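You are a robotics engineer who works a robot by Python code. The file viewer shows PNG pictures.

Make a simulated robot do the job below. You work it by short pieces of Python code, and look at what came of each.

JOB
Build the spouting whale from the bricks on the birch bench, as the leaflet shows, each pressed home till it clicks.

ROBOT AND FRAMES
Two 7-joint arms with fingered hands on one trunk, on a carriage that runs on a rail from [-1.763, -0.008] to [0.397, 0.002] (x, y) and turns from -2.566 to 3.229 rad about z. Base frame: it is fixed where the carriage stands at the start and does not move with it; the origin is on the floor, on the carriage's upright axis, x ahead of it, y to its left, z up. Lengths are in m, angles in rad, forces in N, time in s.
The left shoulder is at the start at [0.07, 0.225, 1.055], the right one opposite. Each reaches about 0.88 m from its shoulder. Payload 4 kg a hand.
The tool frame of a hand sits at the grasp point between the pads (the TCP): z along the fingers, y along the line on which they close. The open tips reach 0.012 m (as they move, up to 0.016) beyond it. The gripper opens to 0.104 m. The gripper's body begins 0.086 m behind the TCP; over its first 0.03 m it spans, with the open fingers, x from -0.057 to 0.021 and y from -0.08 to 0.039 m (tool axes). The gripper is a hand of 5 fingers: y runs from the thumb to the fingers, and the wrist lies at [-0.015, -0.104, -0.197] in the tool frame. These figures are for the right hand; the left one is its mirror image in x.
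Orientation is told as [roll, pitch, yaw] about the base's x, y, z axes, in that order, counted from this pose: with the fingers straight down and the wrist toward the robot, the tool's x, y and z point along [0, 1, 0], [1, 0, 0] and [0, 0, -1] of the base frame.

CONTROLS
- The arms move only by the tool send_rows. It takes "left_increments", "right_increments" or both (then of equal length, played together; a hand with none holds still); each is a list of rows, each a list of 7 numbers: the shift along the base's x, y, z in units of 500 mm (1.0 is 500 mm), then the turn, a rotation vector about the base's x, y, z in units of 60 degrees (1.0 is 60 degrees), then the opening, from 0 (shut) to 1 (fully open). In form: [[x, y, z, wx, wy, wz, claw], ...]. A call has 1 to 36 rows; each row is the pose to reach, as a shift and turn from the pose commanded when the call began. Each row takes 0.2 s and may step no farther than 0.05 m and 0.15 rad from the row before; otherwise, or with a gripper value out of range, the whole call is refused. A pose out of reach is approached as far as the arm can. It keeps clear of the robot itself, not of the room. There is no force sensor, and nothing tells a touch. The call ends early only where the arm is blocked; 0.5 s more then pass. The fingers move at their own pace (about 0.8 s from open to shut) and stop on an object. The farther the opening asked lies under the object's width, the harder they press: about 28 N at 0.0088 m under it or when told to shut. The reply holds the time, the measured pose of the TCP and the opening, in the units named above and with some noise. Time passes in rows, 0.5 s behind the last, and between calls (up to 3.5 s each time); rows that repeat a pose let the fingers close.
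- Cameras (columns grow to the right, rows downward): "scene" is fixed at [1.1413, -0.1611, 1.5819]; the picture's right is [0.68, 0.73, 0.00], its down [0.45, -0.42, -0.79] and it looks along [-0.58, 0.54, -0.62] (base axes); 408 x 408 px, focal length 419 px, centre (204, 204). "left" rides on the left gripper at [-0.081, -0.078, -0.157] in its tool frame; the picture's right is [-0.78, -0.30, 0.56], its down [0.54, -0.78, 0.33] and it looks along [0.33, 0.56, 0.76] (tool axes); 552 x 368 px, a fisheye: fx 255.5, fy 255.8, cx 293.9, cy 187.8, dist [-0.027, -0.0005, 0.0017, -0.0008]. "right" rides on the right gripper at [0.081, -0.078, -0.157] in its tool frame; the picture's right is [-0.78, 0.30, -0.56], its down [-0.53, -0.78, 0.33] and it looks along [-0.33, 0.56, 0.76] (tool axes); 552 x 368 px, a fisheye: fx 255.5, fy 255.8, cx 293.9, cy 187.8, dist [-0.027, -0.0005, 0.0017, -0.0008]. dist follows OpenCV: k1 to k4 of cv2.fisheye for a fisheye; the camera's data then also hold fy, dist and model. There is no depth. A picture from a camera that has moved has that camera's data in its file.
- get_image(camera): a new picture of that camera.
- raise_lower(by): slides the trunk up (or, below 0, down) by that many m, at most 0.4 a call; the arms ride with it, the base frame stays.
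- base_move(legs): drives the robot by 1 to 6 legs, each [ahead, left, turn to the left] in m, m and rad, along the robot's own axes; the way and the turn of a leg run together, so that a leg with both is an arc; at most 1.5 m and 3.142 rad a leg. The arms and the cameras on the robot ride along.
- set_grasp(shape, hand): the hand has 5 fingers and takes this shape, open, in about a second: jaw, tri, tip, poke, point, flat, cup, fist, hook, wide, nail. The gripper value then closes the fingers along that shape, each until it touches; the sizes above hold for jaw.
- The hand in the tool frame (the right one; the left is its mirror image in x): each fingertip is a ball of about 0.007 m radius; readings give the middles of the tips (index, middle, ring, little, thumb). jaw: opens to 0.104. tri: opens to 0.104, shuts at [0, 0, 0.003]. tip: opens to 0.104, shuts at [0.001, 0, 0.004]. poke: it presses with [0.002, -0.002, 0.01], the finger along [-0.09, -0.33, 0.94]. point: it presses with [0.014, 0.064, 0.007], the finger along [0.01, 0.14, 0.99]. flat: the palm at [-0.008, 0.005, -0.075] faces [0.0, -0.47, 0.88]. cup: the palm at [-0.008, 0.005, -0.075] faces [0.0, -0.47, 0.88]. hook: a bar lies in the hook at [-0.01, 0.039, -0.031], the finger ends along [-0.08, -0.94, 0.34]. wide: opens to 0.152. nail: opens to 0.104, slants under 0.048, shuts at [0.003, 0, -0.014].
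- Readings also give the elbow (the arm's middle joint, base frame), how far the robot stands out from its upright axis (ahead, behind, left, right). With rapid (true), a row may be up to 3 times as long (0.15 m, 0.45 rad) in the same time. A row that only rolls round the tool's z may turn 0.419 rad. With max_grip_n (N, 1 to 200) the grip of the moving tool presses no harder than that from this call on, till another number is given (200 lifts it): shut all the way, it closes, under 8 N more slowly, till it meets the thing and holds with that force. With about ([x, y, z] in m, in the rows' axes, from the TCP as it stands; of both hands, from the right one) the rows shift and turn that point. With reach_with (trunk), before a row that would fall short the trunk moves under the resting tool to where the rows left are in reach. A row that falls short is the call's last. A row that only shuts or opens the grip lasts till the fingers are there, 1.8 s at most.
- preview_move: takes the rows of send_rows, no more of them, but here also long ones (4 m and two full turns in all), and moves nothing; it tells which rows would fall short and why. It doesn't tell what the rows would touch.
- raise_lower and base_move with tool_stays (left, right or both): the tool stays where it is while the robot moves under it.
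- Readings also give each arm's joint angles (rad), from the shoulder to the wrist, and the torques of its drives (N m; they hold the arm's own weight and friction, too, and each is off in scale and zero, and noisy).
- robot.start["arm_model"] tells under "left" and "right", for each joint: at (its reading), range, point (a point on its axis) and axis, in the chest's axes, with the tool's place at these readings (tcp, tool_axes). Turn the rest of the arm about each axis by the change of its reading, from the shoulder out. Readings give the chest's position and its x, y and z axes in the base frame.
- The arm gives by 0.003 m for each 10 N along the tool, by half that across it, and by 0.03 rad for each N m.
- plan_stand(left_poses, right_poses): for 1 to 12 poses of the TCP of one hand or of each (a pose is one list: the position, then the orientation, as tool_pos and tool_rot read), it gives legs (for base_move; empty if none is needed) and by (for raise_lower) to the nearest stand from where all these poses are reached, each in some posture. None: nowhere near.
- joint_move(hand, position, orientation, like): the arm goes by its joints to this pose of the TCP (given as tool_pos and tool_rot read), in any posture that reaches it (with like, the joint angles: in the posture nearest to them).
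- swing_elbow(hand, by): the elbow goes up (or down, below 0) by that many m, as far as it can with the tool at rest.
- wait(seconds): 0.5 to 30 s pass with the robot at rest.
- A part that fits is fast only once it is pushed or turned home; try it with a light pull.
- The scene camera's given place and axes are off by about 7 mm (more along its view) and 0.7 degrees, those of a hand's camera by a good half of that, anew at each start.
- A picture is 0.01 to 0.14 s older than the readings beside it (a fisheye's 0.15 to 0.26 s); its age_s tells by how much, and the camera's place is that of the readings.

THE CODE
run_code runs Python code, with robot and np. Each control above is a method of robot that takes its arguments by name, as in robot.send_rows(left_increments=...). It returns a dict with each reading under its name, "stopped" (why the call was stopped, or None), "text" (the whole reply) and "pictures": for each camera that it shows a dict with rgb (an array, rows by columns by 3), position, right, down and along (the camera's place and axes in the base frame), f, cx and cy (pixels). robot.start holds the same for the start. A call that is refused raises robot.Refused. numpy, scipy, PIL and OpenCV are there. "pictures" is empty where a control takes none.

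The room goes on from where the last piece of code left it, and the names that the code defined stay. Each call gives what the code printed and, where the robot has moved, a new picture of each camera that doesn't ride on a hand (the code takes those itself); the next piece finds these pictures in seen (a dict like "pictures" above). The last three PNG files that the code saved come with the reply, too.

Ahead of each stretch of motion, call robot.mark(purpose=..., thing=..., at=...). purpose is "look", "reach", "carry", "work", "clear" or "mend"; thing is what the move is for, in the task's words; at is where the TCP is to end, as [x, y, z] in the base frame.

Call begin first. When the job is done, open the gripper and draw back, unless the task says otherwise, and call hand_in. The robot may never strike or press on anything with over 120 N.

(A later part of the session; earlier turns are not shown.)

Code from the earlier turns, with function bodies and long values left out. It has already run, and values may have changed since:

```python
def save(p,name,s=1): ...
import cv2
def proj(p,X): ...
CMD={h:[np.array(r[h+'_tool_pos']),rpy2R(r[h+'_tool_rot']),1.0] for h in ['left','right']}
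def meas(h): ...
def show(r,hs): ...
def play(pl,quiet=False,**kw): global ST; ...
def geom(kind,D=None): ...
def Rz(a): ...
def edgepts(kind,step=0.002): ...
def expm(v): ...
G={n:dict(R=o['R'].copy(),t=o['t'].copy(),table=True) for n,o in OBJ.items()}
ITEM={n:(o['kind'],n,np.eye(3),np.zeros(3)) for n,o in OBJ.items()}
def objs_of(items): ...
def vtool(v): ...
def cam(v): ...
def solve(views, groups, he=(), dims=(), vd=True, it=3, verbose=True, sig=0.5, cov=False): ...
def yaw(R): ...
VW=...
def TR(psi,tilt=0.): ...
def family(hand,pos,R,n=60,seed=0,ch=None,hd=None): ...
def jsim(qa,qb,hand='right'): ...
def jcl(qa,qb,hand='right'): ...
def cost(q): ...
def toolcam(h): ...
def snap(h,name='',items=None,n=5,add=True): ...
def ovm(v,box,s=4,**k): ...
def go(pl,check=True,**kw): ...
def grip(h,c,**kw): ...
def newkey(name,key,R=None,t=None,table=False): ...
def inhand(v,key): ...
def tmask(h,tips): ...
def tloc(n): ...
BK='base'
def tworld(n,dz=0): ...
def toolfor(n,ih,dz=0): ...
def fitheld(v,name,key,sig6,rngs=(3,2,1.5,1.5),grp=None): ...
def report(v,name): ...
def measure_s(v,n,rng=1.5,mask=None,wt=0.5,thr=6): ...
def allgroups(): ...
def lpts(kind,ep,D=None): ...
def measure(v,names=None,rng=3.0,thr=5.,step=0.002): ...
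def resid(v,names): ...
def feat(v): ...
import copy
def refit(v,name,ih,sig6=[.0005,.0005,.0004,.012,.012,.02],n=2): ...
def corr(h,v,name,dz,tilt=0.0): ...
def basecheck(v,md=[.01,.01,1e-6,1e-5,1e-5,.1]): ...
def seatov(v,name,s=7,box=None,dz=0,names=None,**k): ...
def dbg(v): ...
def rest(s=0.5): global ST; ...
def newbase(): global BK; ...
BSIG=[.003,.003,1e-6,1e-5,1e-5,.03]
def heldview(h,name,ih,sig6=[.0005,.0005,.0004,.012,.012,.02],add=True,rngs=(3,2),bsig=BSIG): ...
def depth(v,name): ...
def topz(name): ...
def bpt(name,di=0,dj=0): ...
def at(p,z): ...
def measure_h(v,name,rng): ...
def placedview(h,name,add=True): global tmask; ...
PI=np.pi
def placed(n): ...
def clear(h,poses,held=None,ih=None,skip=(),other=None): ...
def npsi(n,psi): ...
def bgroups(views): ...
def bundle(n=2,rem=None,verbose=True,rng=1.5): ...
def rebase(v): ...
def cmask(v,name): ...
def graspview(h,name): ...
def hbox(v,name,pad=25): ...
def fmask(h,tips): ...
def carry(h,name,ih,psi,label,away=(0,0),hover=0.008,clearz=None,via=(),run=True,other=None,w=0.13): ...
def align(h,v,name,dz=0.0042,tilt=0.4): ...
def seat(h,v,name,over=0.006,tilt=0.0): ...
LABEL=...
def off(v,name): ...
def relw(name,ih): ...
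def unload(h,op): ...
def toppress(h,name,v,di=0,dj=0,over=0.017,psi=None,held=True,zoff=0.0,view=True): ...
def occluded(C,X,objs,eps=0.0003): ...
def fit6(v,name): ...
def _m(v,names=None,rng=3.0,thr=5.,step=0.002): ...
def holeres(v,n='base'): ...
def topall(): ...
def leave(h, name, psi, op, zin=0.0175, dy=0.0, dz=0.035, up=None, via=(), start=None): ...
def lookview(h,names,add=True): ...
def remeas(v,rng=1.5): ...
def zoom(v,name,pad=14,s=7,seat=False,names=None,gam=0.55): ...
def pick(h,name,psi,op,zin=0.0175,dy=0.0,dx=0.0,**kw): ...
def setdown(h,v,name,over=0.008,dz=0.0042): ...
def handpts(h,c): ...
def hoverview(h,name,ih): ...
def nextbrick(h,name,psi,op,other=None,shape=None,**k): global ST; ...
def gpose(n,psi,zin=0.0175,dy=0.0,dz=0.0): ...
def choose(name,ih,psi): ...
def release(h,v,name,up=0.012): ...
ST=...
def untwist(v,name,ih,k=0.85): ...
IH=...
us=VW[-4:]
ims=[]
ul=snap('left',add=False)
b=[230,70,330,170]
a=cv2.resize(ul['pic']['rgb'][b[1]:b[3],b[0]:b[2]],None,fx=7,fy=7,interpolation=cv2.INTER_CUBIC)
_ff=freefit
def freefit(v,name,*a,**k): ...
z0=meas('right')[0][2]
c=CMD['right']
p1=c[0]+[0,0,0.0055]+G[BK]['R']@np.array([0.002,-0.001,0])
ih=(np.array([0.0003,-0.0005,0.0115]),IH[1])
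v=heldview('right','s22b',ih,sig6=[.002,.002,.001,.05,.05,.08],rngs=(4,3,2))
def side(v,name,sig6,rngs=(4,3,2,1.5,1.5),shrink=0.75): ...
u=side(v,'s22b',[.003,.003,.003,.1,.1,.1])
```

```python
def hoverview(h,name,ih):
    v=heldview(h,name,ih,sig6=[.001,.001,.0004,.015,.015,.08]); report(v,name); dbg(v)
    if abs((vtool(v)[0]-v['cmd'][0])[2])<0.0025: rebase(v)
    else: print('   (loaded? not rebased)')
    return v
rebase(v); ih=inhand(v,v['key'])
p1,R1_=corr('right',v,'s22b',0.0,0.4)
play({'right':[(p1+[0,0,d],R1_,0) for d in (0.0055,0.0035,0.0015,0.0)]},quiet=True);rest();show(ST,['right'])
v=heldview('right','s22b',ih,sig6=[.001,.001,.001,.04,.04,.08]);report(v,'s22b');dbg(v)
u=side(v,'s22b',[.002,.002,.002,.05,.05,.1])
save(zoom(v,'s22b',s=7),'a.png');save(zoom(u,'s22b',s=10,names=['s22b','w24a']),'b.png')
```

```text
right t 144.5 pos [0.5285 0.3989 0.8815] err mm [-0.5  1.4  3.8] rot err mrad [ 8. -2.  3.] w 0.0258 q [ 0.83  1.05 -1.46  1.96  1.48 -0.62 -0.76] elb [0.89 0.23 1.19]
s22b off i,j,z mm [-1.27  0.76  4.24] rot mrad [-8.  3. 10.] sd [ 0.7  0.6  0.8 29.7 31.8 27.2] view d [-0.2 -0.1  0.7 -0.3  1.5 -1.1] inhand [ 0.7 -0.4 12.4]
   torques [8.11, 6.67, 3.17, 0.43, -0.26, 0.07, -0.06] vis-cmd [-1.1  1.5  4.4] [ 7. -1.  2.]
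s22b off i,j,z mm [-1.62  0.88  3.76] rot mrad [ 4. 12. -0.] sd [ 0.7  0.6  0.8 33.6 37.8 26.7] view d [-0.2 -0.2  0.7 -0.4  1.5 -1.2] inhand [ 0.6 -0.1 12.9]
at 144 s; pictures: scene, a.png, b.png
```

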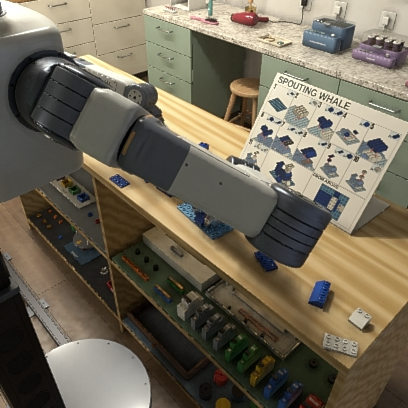

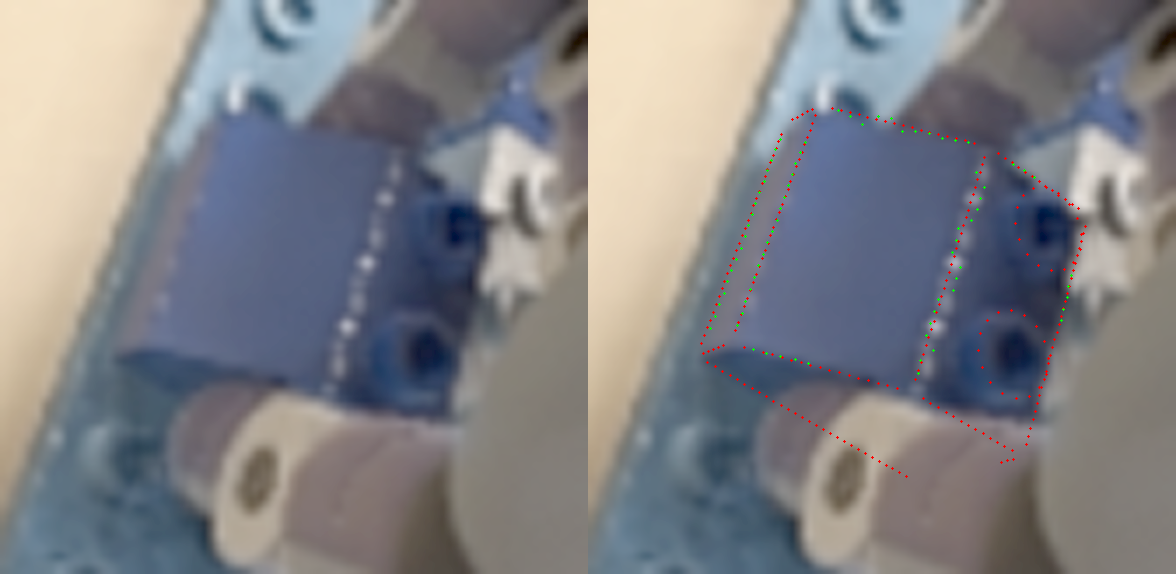

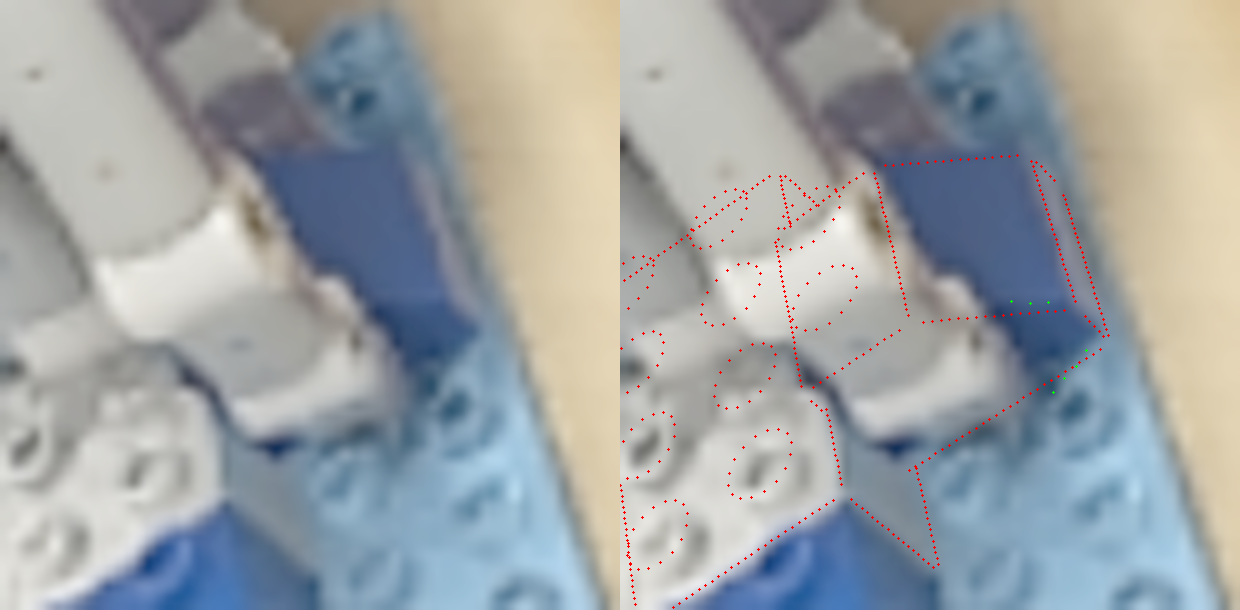

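```python
c=CMD['right'];z0=meas('right')[0][2]
robot.mark(purpose="mend",thing=LABEL['s22b'],at=list(at(c[0],z0+0.005)))
Rw,tw=G[v['key']]['R'],G[v['key']]['t']
play({'right':[(at(c[0],z0),c[1],0),(at(c[0],z0),c[1],0.40),(at(c[0],z0),c[1],0.40),(at(c[0],z0+0.005),c[1],0.40)]},quiet=True);rest();show(ST,['right'])
pm,Rm=meas('right');Rw,tw=tworld('s22b',0.0033)
v=heldview('right','s22b',(Rm.T@(tw-pm),Rm.T@Rw),sig6=[.002,.002,.002,.03,.03,.08]);report(v,'s22b');dbg(v)
u=side(v,'s22b',[.002,.002,.002,.04,.04,.1])
save(zoom(v,'s22b',s=7),'a.png');save(zoom(u,'s22b',s=10,names=['s22b','w24a']),'b.png')
```

```text
right t 146.8 pos [0.5302 0.3988 0.8851] err mm [ 1.2  1.3 -1.4] rot err mrad [ 4.  1. -0.] w 0.042 q [ 0.83  1.06 -1.45  1.97  1.49 -0.63 -0.76] elb [0.89 0.23 1.19]
s22b off i,j,z mm [-2.04  0.01  4.75] rot mrad [-10.   4. -56.] sd [ 1.   0.8  1.3 25.3 28.7 33.2] view d [-0.6  0.5  0.4 -0.4  0.6 -0.8] inhand [ 1.4  0.7 16.3]
   torques [10.31, 6.33, 5.37, 3.2, 0.39, 0.43, 0.03] vis-cmd [ 0.2  1.7 -0. ] [ 3.  1. -0.]
s22b off i,j,z mm [-2.16  0.    4.61] rot mrad [-21.   3. -60.] sd [ 0.8  0.7  1.  29.8 37.1 34.6] view d [-0.8  0.6  0.3 -0.4  0.6 -0.9] inhand [ 1.5  0.7 16.4]
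at 147 s; pictures: scene, a.png, b.png
```

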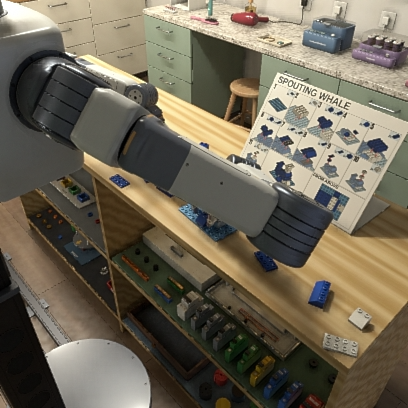

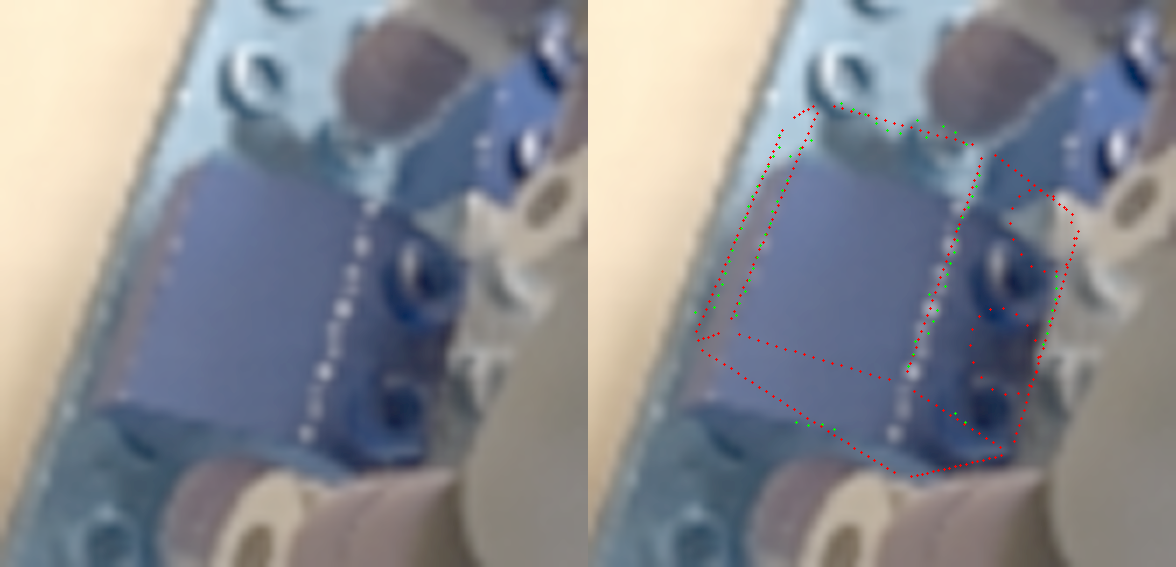

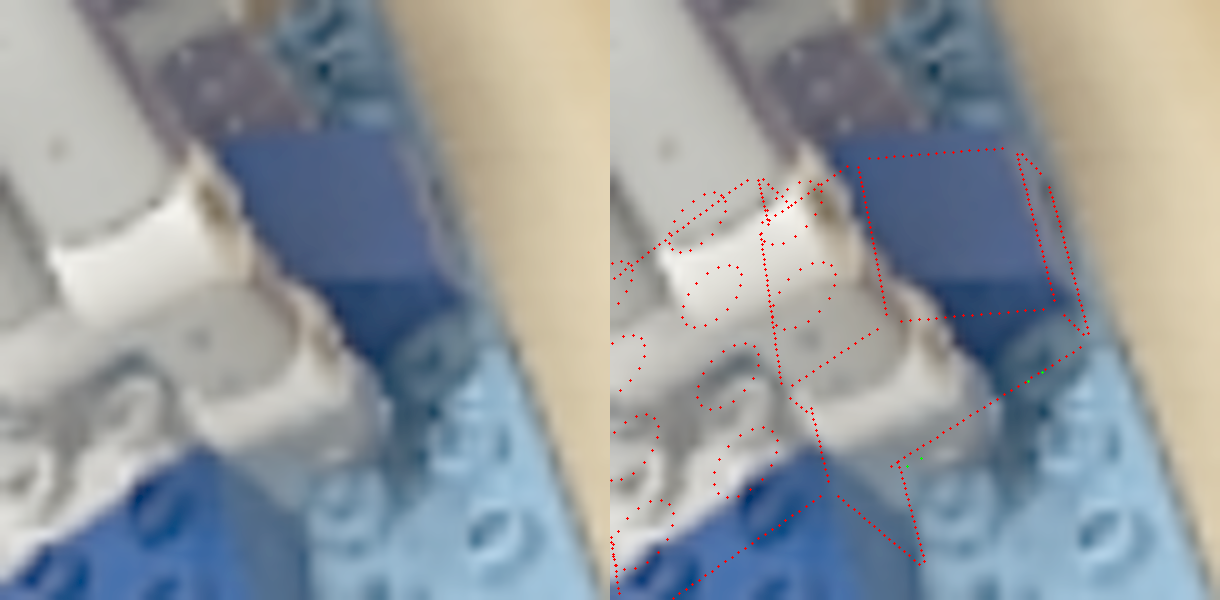

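```python
def coarse(views,key,R=0.012,st=0.001,ang=(-0.04,-0.02,0,0.02,0.04),skip=()):
    data=[]
    for v in views:
        p=cam(v);C=p['position'];objs=objs_of(v['items']);F=np.sqrt(np.maximum(v['pic']['rgb'].astype(np.float32),0))
        F=cv2.GaussianBlur(F,(0,0),0.8); gx=cv2.Sobel(F,cv2.CV_32F,1,0);gy=cv2.Sobel(F,cv2.CV_32F,0,1)
        for n,it in v['items'].items():
            if it[1]!=key or n in skip: continue
            o=objs[n];ep=edgepts(o['kind'],0.003);x,dx=lpts(o['kind'],ep);X=x@o['R'].T+o['t'];dX=dx@o['R'].T
            PL=geom(o['kind'])[2];cl=(C-o['t'])@o['R'];nf=((np.abs(x@PL[:,:3].T-PL[:,3])<1e-6)&(PL[:,:3]@cl>PL[:,3])).sum(1)
            k=(nf>0)&~occluded(C,X,{a:b for a,b in objs.items() if a!=n and np.linalg.norm(b['t']-o['t'])<0.16},-0.0003)
            X=X[k];uv=proj(p,X);tg=proj(p,X+dX[k]*1e-3)-uv;tg/=np.linalg.norm(tg,axis=1)[:,None]
            mk=v['mask'] if key!=v.get('key') or v.get('full') else tmask(v['hand'],v['tips'])
            data.append((p,X,np.c_[-tg[:,1],tg[:,0]],gx,gy,mk))
    D=np.array([[a,b,0] for a in np.arange(-R,R+1e-9,st) for b in np.arange(-R,R+1e-9,st)]);best=(-1,);t=G[key]['t']
    for a in ang:
        sc=np.zeros(len(D));cn=np.zeros(len(D))
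        for p,X,nr,gx,gy,mk in data:
            if len(X)==0: continue
            uv=proj(p,((X-t)@Rz(a).T+t)[None]+D[:,None]).astype(np.float32);u_,v_=uv[...,0].copy(),uv[...,1].copy()
            g=cv2.remap(gx,u_,v_,cv2.INTER_LINEAR)*nr[None,:,:1]+cv2.remap(gy,u_,v_,cv2.INTER_LINEAR)*nr[None,:,1:]
            m=cv2.remap(mk,u_,v_,cv2.INTER_NEAREST); sc+=(np.minimum(np.linalg.norm(g,axis=2),12)*m).sum(1);cn+=m.sum(1)
        sc=sc/(cn+10);k=sc.argmax()
        if sc[k]>best[0]: best=(sc[k],D[k],a)
    G[key]['t']=t+best[1];G[key]['R']=Rz(best[2])@G[key]['R']
    if np.linalg.norm(best[1])>0.0025: print('   coarse',key,np.round(best[1][:2]*1000),best[2])
    return best
def fitview(views,loose=True):
    for w in views:
        for rng in (3,2): measure(w,[n for n,it in w['items'].items() if it[1]==n and n!='base'],rng=rng); w['meas']=[m for m in w['meas'] if w['items'][m['name']][1]==m['name']]; solve([w],{},sig=rng/2,verbose=False)
fitview([v,u]);coarse([v,u],BK);G[BK].update(R0=G[BK]['R'].copy(),t0=G[BK]['t'].copy())
key=v['key'];Rw,tw=tworld('s22b',0.003);G[key].update(R=Rw,t=tw);coarse([v,u],key,R=0.006,st=0.0005,ang=(-0.1,-0.05,0,0.05,0.1));G[key].update(R0=G[key]['R'].copy(),t0=G[key]['t'].copy())
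for rng in (2,2,1.5,1.5):
    remeas(u,rng); remeas(v,rng); v['sd']=solve([u,v],{key:[.002,.002,.002,.04,.04,.1],BK:BSIG},sig=max(.5,rng/2),verbose=False)[key]
report(v,'s22b');print(holeres(v),G[BK]['t'],yaw(G[BK]['R']))
save(zoom(v,'s22b',s=6,pad=25,names=['s22b','w24a','base']),'a.png');save(zoom(u,'s22b',s=10,names=['s22b','w24a']),'b.png')
```

```text
coarse base_146.8 [10. -1.] 0
   coarse s22b_146.8 [-6.  1.] 0
s22b off i,j,z mm [-5.44  0.66  3.46] rot mrad [10.  3. -7.] sd [ 0.7  0.6  0.8 29.6 31.9 24.1] view d [-0.7  0.5  0.2 -0.4  0.9 -0.9] inhand [ 0.8 -5.9 17.1]
18 holes mean [-0.01 -0.04] rms 0.28 [0.5271 0.4465 0.8591] -0.07819845938885639
at 147 s; pictures: a.png, b.png
```

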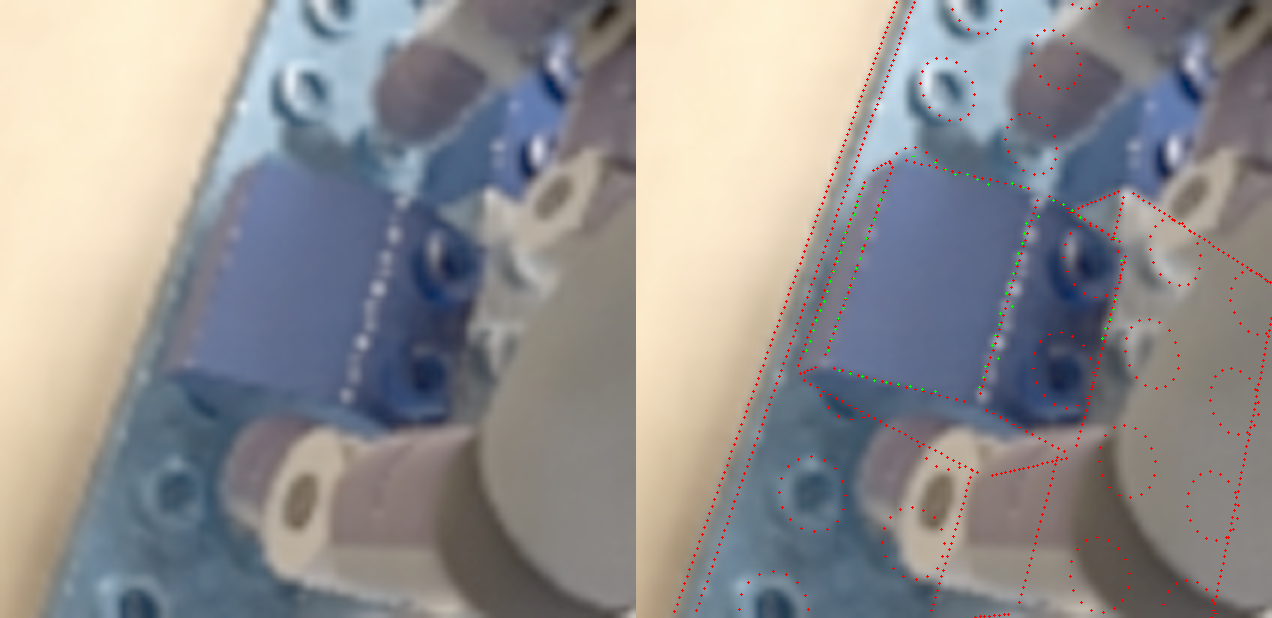

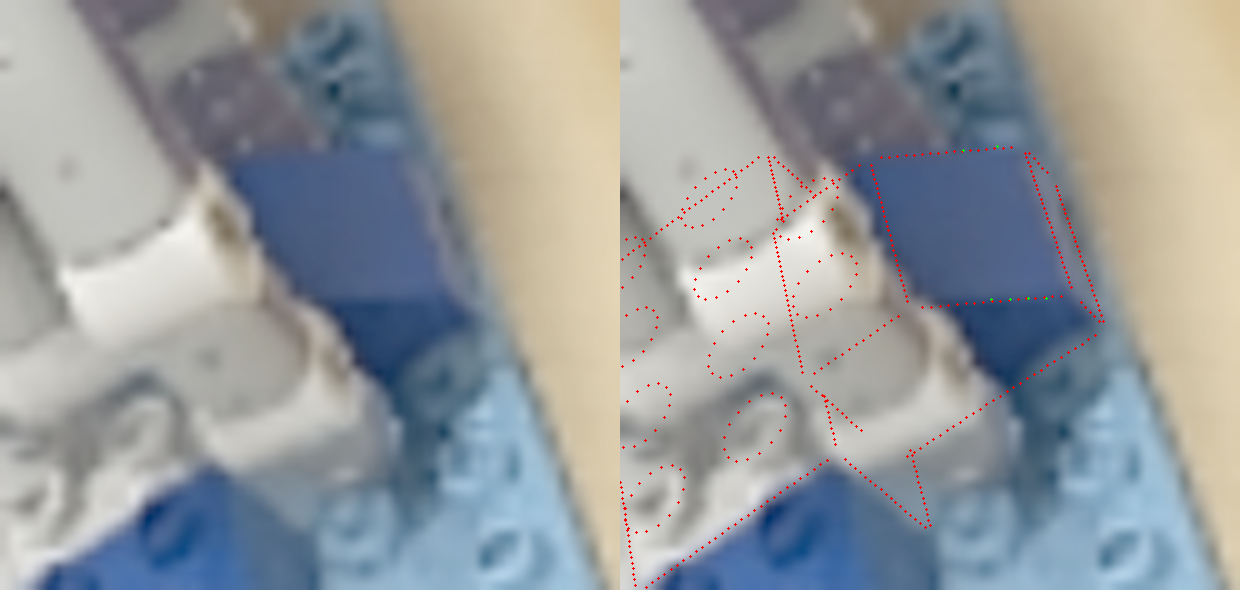

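```python
rebase(v); g=G[v['key']]; c=CMD['right']; R1_=TR(yaw(g['R'])+PI)
p1=at(g['t']+g['R']@np.array([0,0.001,0]),tworld('s22b')[1][2]+0.003+0.017)+R1_@np.array([0,0.0005,0])
robot.mark(purpose="mend",thing=LABEL['s22b'],at=list(p1))
play({'right':[(p1,R1_,0.40),(p1,R1_,0.40),(p1,R1_,0),(p1,R1_,0)]},quiet=True)
ih=(R1_.T@(at(g['t'],tworld('s22b')[1][2]+0.003)-p1),R1_.T@g['R'])
p2,R2_=toolfor('s22b',ih,0.006);p2=p2+G[BK]['R']@np.array([0,-0.0015,0])
play({'right':[(p1+[0,0,0.003]+G[BK]['R']@np.array([0,-0.001,0]),R1_,0),(p2,R2_,0),(p2,R2_,0)]},quiet=True);rest();show(ST,['right'])
v=heldview('right','s22b',ih,sig6=[.0015,.0015,.0006,.02,.02,.08],rngs=(4,3,2));report(v,'s22b');dbg(v)
u=side(v,'s22b',[.0015,.0015,.0008,.02,.02,.08],rngs=(2,1.5,1.5));print(holeres(v))
save(zoom(v,'s22b',s=6,pad=25,names=['s22b','w24a','base']),'a.png');save(zoom(u,'s22b',s=10,names=['s22b','w24a']),'b.png')
```

```text
right t 150.1 pos [0.5399 0.3973 0.887 ] err mm [ 1.1  0.2 -1.5] rot err mrad [-4. -1.  5.] w 0.0223 q [ 0.86  1.05 -1.46  1.96  1.49 -0.72 -0.73] elb [0.89 0.24 1.19]
   base moved [0.2 0.4 0. ] [0. 0. 1.]
s22b off i,j,z mm [-1.58 -3.85  4.3 ] rot mrad [-2. -3. -2.] sd [ 0.7  0.5  0.6 19.4 19.  21.9] view d [-0.7  0.1  0.1  0.2  1.5 -0.1] inhand [ 2.7  0.9 17. ]
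   torques [10.71, 6.55, 5.36, 3.09, 0.39, 0.35, 0.04] vis-cmd [-0.  -0.1 -1.7] [-4.  1.  4.]
s22b off i,j,z mm [-1.73 -3.74  4.08] rot mrad [-0. -5. -5.] sd [ 0.5  0.4  0.5 19.2 18.4 21. ] view d [-0.8 -0.   0.   0.3  1.5 -0.6] inhand [ 2.7  1.  17.2]
15 holes mean [-0.01 -0.02] rms 0.27
at 150 s; pictures: scene, a.png, b.png
```

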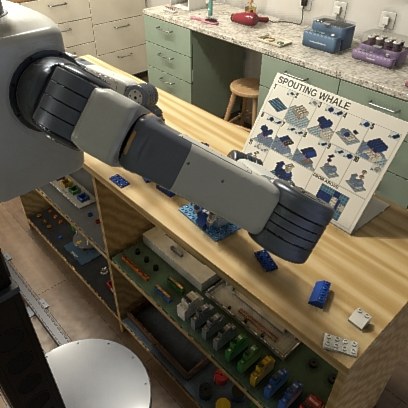

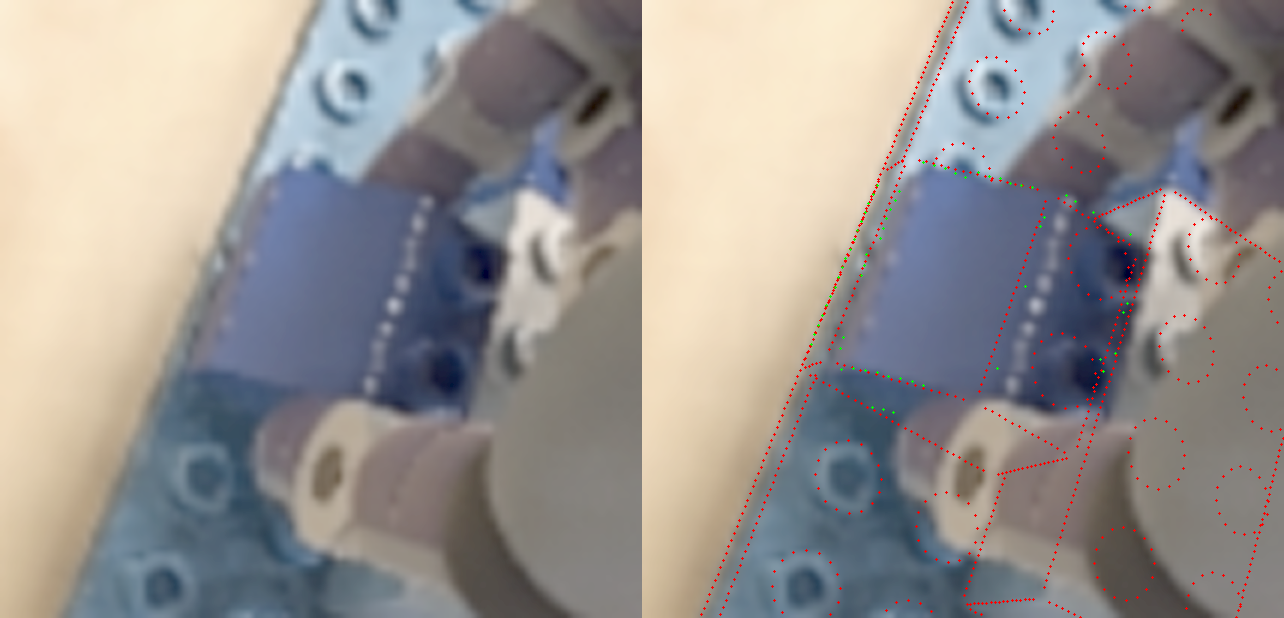

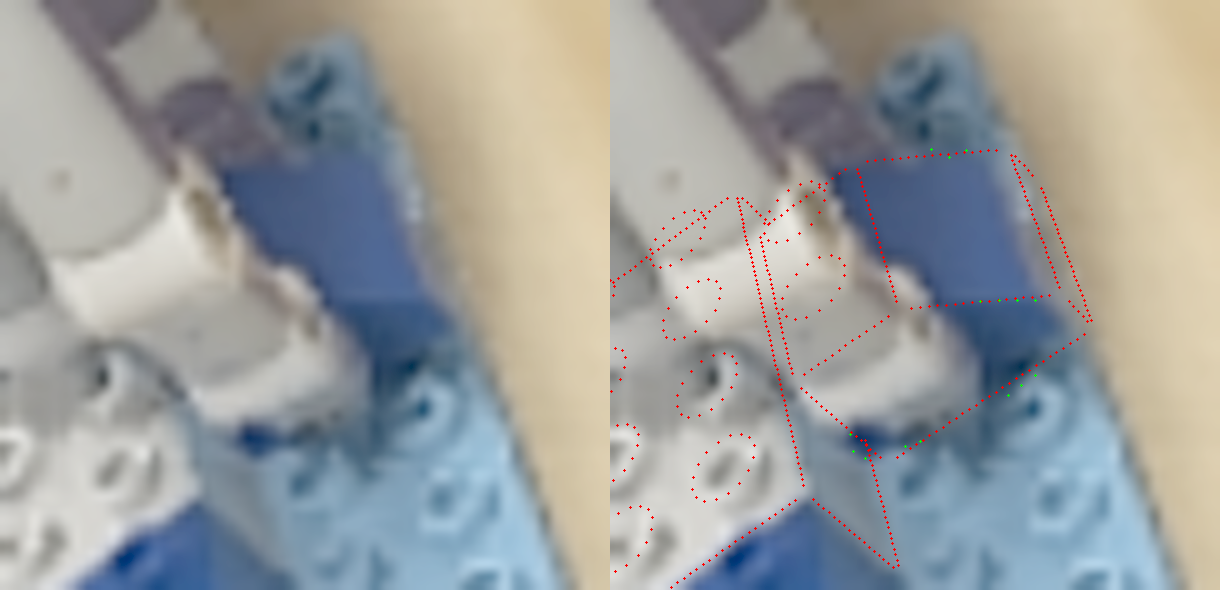

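```python
def refit2(v,u,name,ih,sig6,rngs=(1.5,1.2,1.2,1.2)):
    key=v['key'];pt,Rt=vtool(v);G[key].update(R=Rt@ih[1],t=pt+Rt@ih[0],R0=Rt@ih[1],t0=pt+Rt@ih[0]); vs=[w for w in (u,v) if w]
    for rng in rngs:
        for w in vs: remeas(w,rng)
        v['sd']=solve(vs,{key:sig6,BK:BSIG},verbose=False)[key]
    return report(v,name)
refit2(v,u,'s22b',(np.array([-0.0003,0.0008,0.017]),ih[1]),[.0015,.0015,.0008,.02,.02,.08])
save(zoom(v,'s22b',s=6,pad=25,names=['s22b','w24a','base']),'a.png');save(zoom(u,'s22b',s=10,names=['s22b','w24a']),'b.png')
```

```text
s22b off i,j,z mm [-2.83 -0.69  4.27] rot mrad [ 2. -1. -2.] sd [ 0.4  0.4  0.5 17.  17.9 18. ] view d [-0.9 -0.1 -0.   0.6  1.4 -1. ] inhand [-0.4  2.1 16.9]
at 150 s; pictures: a.png, b.png
```

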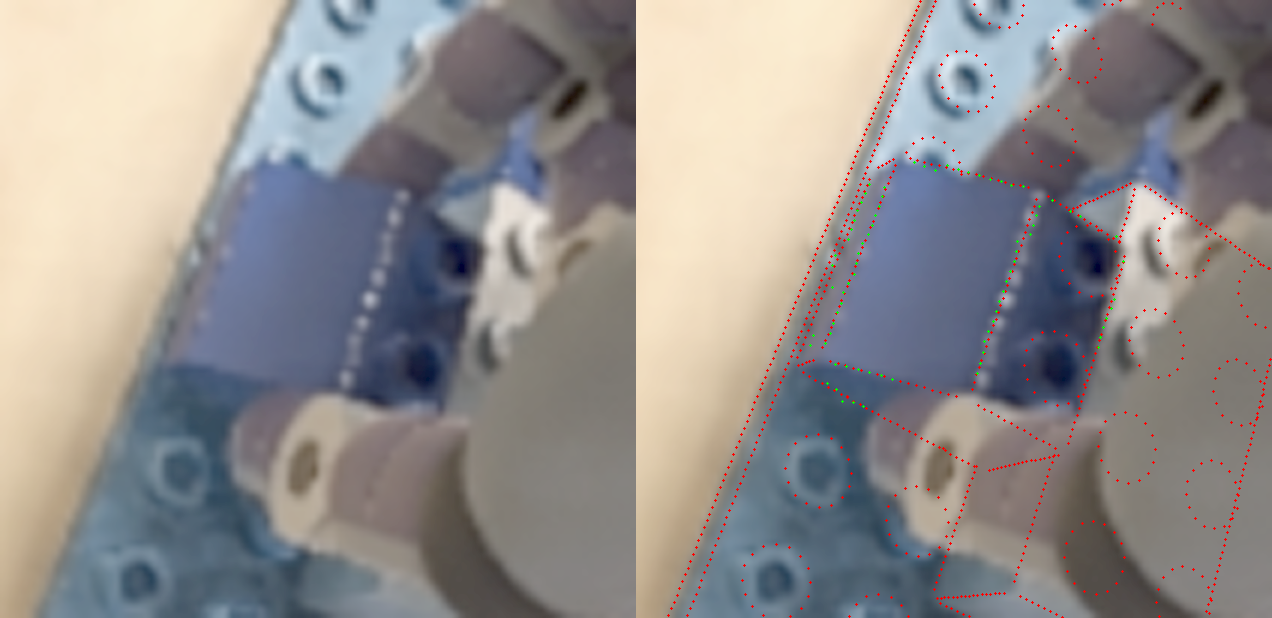

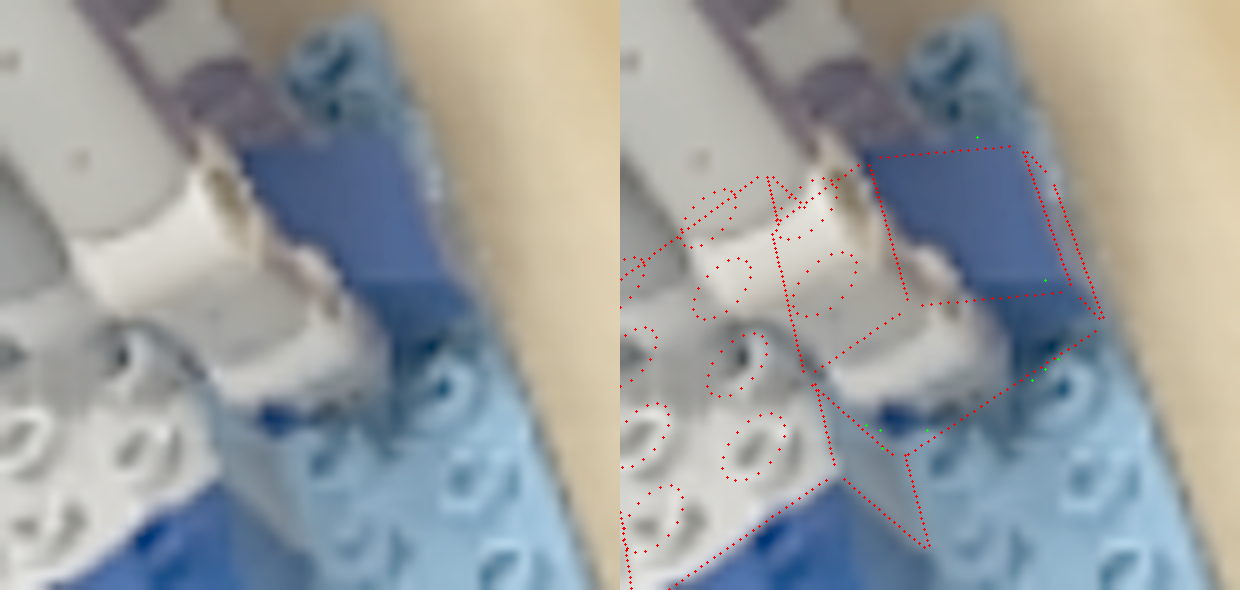

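```python
refit2(v,u,'s22b',(np.array([0.0003,0.0013,0.0155]),ih[1]),[.0015,.0015,.002,.02,.02,.08],rngs=(1.5,1.5,1.2,1.2))
save(zoom(u,'s22b',s=10,names=['s22b','w24a']),'b.png')
rebase(v);IH=inhand(v,v['key'])
def hoverview(h,name,ih,rngs=(2,1.5)):
    v=heldview(h,name,ih,sig6=[.001,.001,.0004,.015,.015,.08],rngs=rngs); report(v,name); dbg(v)
    if abs((vtool(v)[0]-v['cmd'][0])[2])<0.0025: rebase(v)
    else: print('   (loaded? not rebased)')
    return v
v=align('right',v,'s22b',0.0045)
u=side(v,'s22b',[.001,.001,.001,.02,.02,.08],rngs=(1.5,1.5))
save(zoom(v,'s22b',s=6,pad=25,names=['s22b','w24a','base']),'a.png');save(zoom(u,'s22b',s=10,names=['s22b','w24a']),'c.png')
```

```text
s22b off i,j,z mm [-2.1  -1.4   5.64] rot mrad [-3. -1.  1.] sd [ 0.4  0.4  0.4 16.1 17.2 17. ] view d [-0.9 -0.1  0.   0.5  1.3 -0.9] inhand [ 0.3  1.3 15.6]
s22b off i,j,z mm [ 0.   -0.33  5.73] rot mrad [-2. -2.  5.] sd [ 0.5  0.5  0.4 13.9 14.5 20.5] view d [-0.3  0.7 -0.2  0.2  1.2 -2.5] inhand [ 0.2  1.4 15.6]
   torques [10.68, 6.57, 5.41, 3.15, 0.41, 0.32, 0.05] vis-cmd [-0.1 -0.5  1.3] [-1. -1.  0.]
s22b off i,j,z mm [-0.08 -0.27  5.59] rot mrad [-2. -4.  5.] sd [ 0.5  0.4  0.6 17.3 18.5 20.2] view d [-0.2  0.6 -0.2  0.2  1.2 -2.7] inhand [ 0.2  1.4 15.7]
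at 151 s; pictures: scene, b.png, a.png, c.png
```

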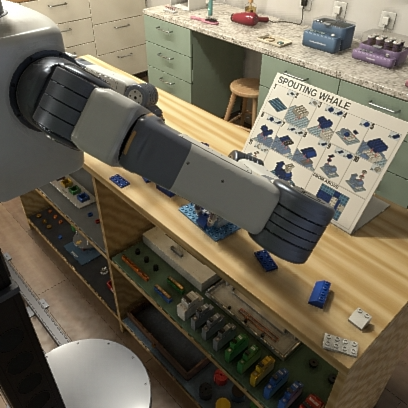

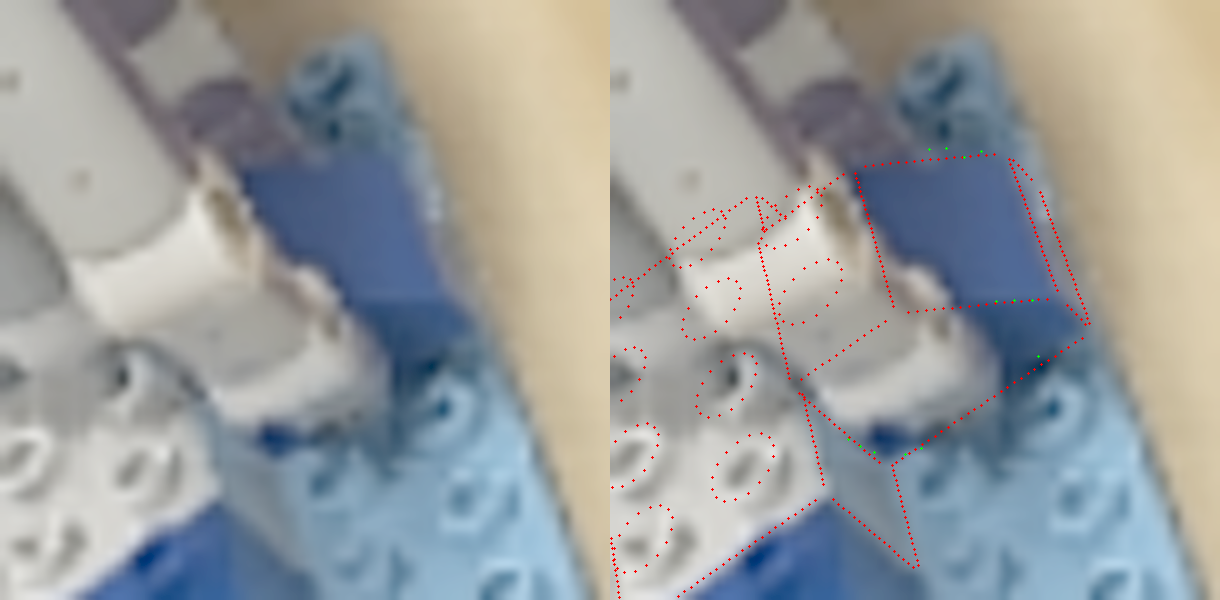

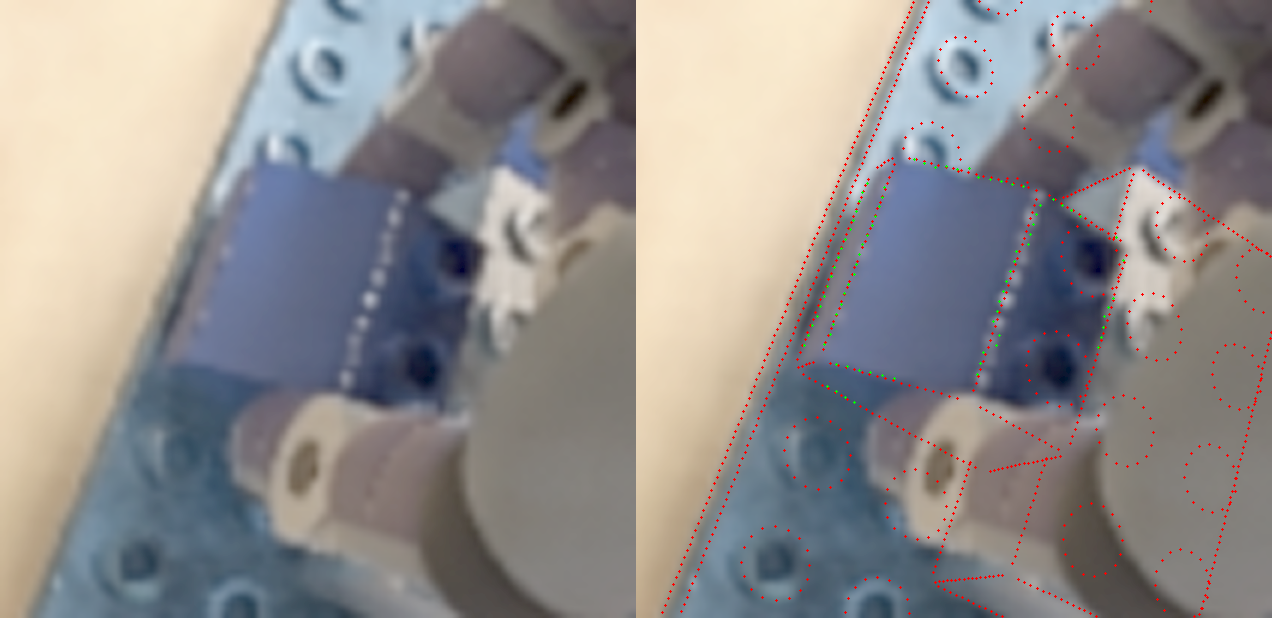

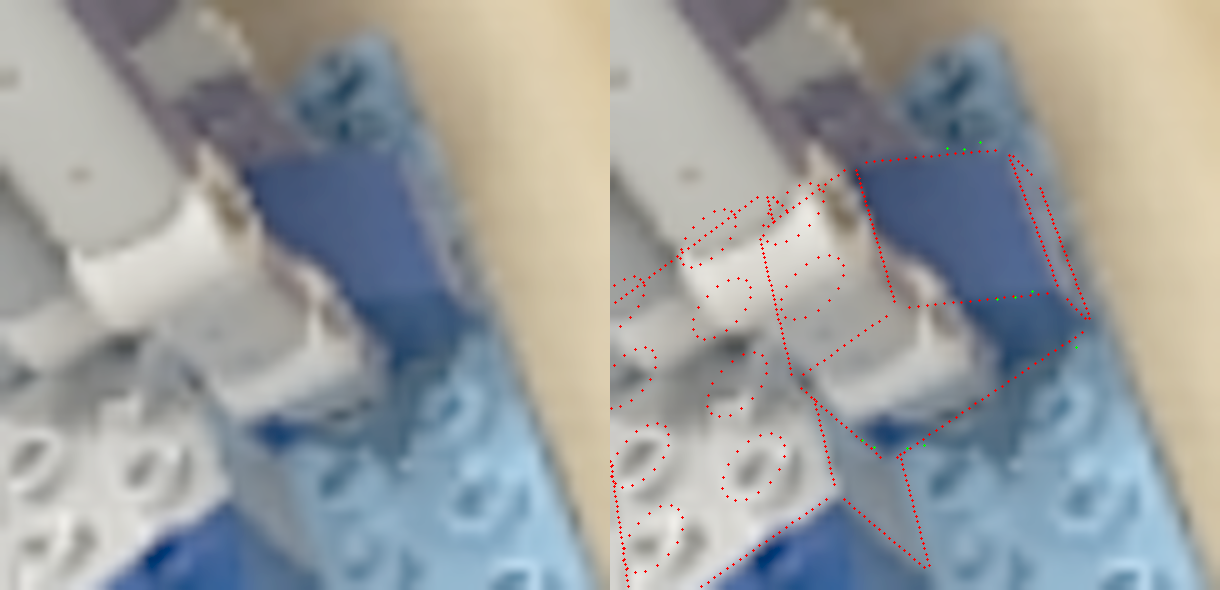

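```python
def heldview(h,name,ih,sig6=[.0005,.0005,.0004,.012,.012,.02],add=True,rngs=(2,1.5),bsig=BSIG):
    newbase()
    key='%s_%.1f'%(name,ST['time_s']); newkey(name,key); v=snap(h,add=add); v['sig']=(0.0012,0.003); v['key']=key; v['bk']=BK; v['held']=name
    def setp(full=False):
        pt,Rt=vtool(v); G[key].update(R0=Rt@ih[1],t0=pt+Rt@ih[0])
        if full: G[key].update(R=G[key]['R0'].copy(),t=G[key]['t0'].copy())
    setp(True); fitview([v]); setp(True)
    coarse([v],BK,R=0.007,st=0.001,ang=(-0.03,-0.015,0,0.015,0.03))
    others=[n for n in v['items'] if n!=name]
    for rng in (2,1.5):
        measure(v,others,rng=rng); measure_s(v,'base'); solve([v],{BK:bsig},sig=max(0.5,rng/2),verbose=False); setp(True)
    for rng in rngs+(1.5,1.5):
        setp(); remeas(v,rng); v['sd']=solve([v],{key:sig6,BK:bsig},sig=max(0.5,rng/2),verbose=False)[key]
    d=G[BK]['t']-G[BK]['t0']
    print('   base moved',np.round(d[:2]*1000,1),round(yaw(G[BK]['R']@G[BK]['R0'].T)*1000),holeres(v),'| held',holeres(v,name))
    return v
v=seat('right',v,'s22b',0.0095)
u=side(v,'s22b',[.001,.001,.002,.03,.03,.08],rngs=(2,1.5,1.5))
save(zoom(v,'s22b',s=6,pad=25,seat=True,names=['s22b','w24a','base']),'a.png');save(zoom(u,'s22b',s=10,seat=True,names=['s22b','w24a']),'c.png')
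```

```text
right t 152.8 pos [0.541  0.3982 0.8819] err mm [ 0.3  0.4 10.2] rot err mrad [10. -4. -5.] w 0.0225 q [ 0.85  1.05 -1.46  1.95  1.48 -0.71 -0.73] elb [0.89 0.23 1.19]
   base moved [0.1 0.2] 2 16 holes mean [-0.01 -0.07] rms 0.25 | held no holes
s22b off i,j,z mm [-0.61  0.65  0.62] rot mrad [  7.  -4. -12.] sd [ 0.7  0.7  1.1 25.2 26.5 20.8] view d [-0.3 -0.3 -0.7 -0.5  0.8 -1.1] inhand [ 0.   1.6 15.3]
   torques [4.95, 5.91, 0.19, -0.81, -0.68, -0.29, -0.18] vis-cmd [-0.3  0.6  9.7] [ 9. -3. -5.]
   depth: centre 1.62 corners {(-16, -16): 1.8, (-16, 16): 1.4, (16, -16): 1.8, (16, 16): 1.4} sd [ 0.5 21.6 28.2]
s22b off i,j,z mm [-0.35  0.42  1.08] rot mrad [  5.  -2. -15.] sd [ 0.6  0.5  0.8 25.1 26.1 26.7] view d [-0.4 -0.2 -0.7 -0.5  0.7 -1. ] inhand [ 0.2  1.3 14.9]
at 153 s; pictures: scene, a.png, c.png
```

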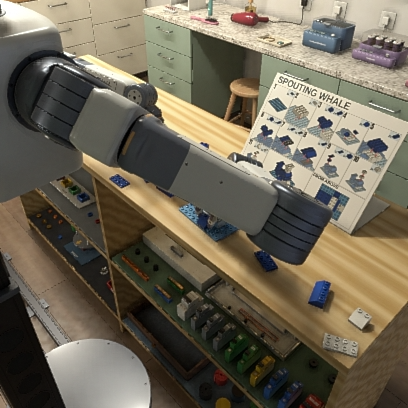

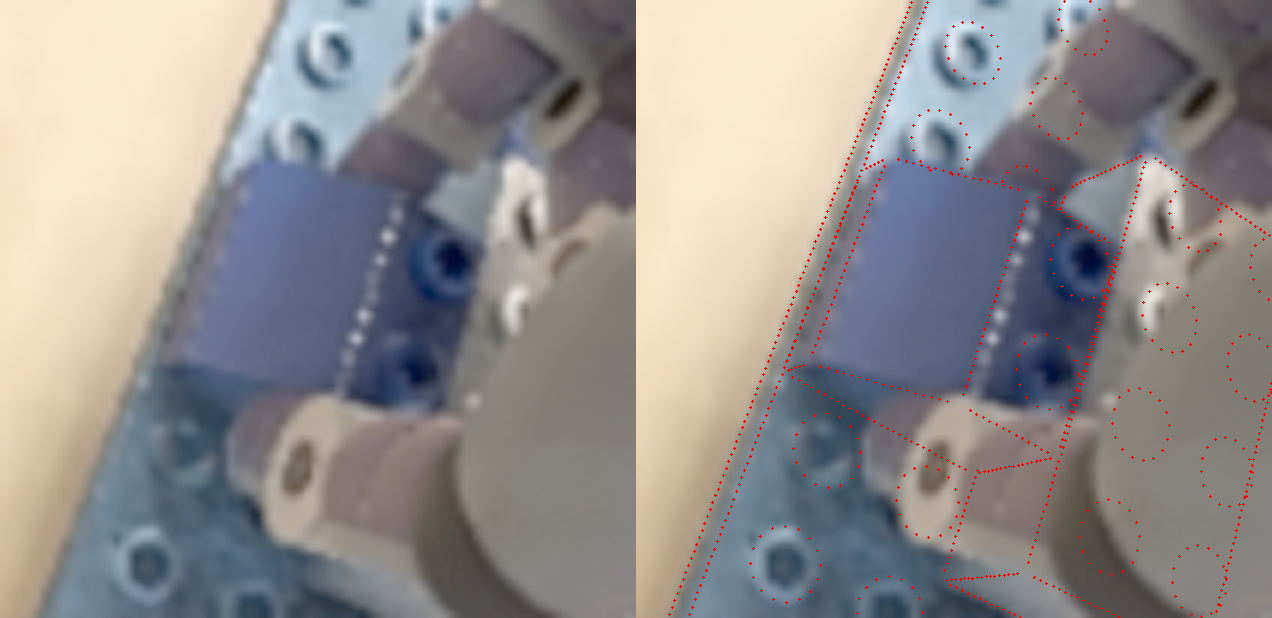

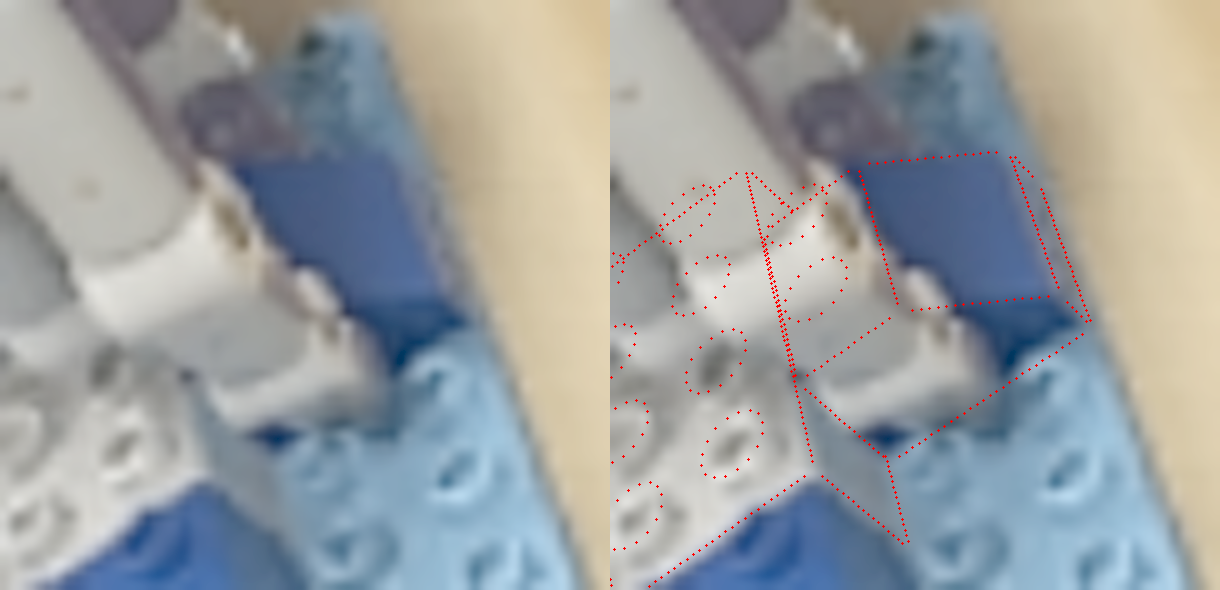

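```python
c=CMD['right'];ih=inhand(v,v['key']);v0,u0=v,u
play({'right':[(c[0]-[0,0,0.002],c[1],0),(c[0]-[0,0,0.0035],c[1],0)]},quiet=True);rest();show(ST,['right'])
v=heldview('right','s22b',ih,sig6=[.001,.001,.002,.03,.03,.03]);report(v,'s22b');dbg(v);depth(v,'s22b')
u=side(v,'s22b',[.001,.001,.002,.03,.03,.08],rngs=(2,1.5,1.5))
save(zoom(v,'s22b',s=6,pad=25,seat=True,names=['s22b','w24a','base']),'a.png');save(zoom(u,'s22b',s=10,seat=True,names=['s22b','w24a']),'c.png')
print(np.abs(u['pic']['rgb'].astype(int)-u0['pic']['rgb'])[100:130,280:300].mean(2).round().astype(int))
```

```text
right t 153.9 pos [0.5407 0.3982 0.8816] err mm [ 0.   0.4 13.4] rot err mrad [12. -9. -5.] w 0.0232 q [ 0.87  1.04 -1.48  1.94  1.47 -0.7  -0.73] elb [0.89 0.24 1.2 ]
   base moved [ 0.1 -0. ] 0 18 holes mean [-0.04 -0.03] rms 0.25 | held no holes
s22b off i,j,z mm [-0.47  0.5   0.9 ] rot mrad [  7.  -3. -17.] sd [ 0.7  0.7  1.1 25.2 26.8 20.7] view d [-0.5  0.2 -0.  -0.1  2.7 -2. ] inhand [ 0.1  1.3 14.8]
   torques [2.69, 5.29, -1.96, -2.35, -1.02, -0.54, -0.24] vis-cmd [-0.4  0.5 13. ] [12. -6. -7.]
   depth: centre 1.54 corners {(-16, -16): 1.7, (-16, 16): 1.5, (16, -16): 1.6, (16, 16): 1.4} sd [ 0.5 22.8 29.2]
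s22b off i,j,z mm [-0.31  0.35  1.22] rot mrad [  8.  -1. -18.] sd [ 0.5  0.5  0.6 24.3 25.8 25.4] view d [-0.6  0.3 -0.  -0.3  2.6 -1.8] inhand [ 0.2  1.1 14.5]
[[16 57 38 12  6  4  4  2  2  2  2  3  1  1  3  7  4 10  6  5]
 [ 4 25 33 16  5  7  4  2  1  2  2  1  1  1  2  5 10 10  6 10]
 [15 25  7 12  3  8  7  8  8  6  8  9  7  6  7 16 11  7  8 19]
 [ 5 18  3  9 10  5  9 14 13  8 10 12 11  9  8 18  9  7 10 18]
 [ 9  9  3  2  2  7  7  3  2  6  5  2  2  2  2  7 17 19 15 24]
 [16 27 26  7  3 26 27 14  3  1  1  1  0  2  4  1  4 11 14 10]
 [ 1  1 12  5 11 30  5 16 15  2  2  2  1  1  1 18 16  7  3  5]
 [ 5 10  4 11 24 32 13 15 11  3  4  1  1  4  7 10  9  7  5  7]
 [ 1  3 10  5 20 20 21  9  1  3  3  2 20 33 28 25 15  8  3  6]
 [ 7 14 13  6  2  5 16  5  5  6  3  2 32 49 26 34 24 11  2  4]
 [10 16 18 17  9  3 16 13  4  1 12  1 11  8 28 21 11 18  4 12]
 [ 5 15 22 30 32 22  1  4  5  8 24  4  7  3  1 12 28 23  2  3]
 [22 26 25 31 31 21  6  1  1  1  2  5  9  3 13 22 32 27 11  7]
 [29 27 16 17 19 17  5  1  2  4  5  2 12 26 25  7 23 21  6 10]
 [18 16  7 10  9  4  8  8  1  7  1  1 14 32 35  3 13 16  4  6]
 [ 3  2  4 11  3 20 30 14  1  7  4  8  9  7  1  5 13 14  9  2]
 [22  8 58 38 22 26 27 16 25 18 24  4  8  5  4  8 14 15 11 11]
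 [ 4 18 42 13 14 15 33  4  5  1  3  5  4  2  3  4 11 10  0  3]
 [ 9 13 25 26  6 10 30 16  3  3  1  8  6  5 10 16  8 24 18 13]
 [ 3  4 17 35 22  3 24 24 10  2  1  7  5  1  3  9  8 14  4 32]
 [ 1  1 12 23 11  5 20 25 14  1  2  4  2  4 10 11 10 23 23 41]
 [ 0  3  5  2  5  3 12 12  8  3  3  2  2  1  3  6 12 20 12 22]
 [ 2  7 15  7  3  1  9 13 10  4  1  3  2  6 21 53 42 18  1 15]
 [ 4  5  8  2  2  2  2  8 10  7  2  2  2  5 17  6  4  6  8  8]
 [ 4  3  4  1  7 10  1  2  0  3  1  2  1  8 29 31 22 11  2  5]
 [ 2  2  5  8  1 12  9  3 13 14  7  1  1  3 12 11  7  1  4  0]
 [ 2  2  5 18 21  7 18  2  4  8 26  6  2  2  4  1  1  1  1  9]
 [ 4  4  2  3  5  3 17  1  1  4 22  9  1  1  7  5  1  1  4 25]
 [ 4  6 16 26 17  5 18  2  1  0  9  3  1  3  5  4  6 18 38 11]
 [ 5  9 15 37 30  9  5  4  3  3  1  3  4  3  2  3 10 25 39  5]]
at 154 s; pictures: scene, a.png, c.png
```

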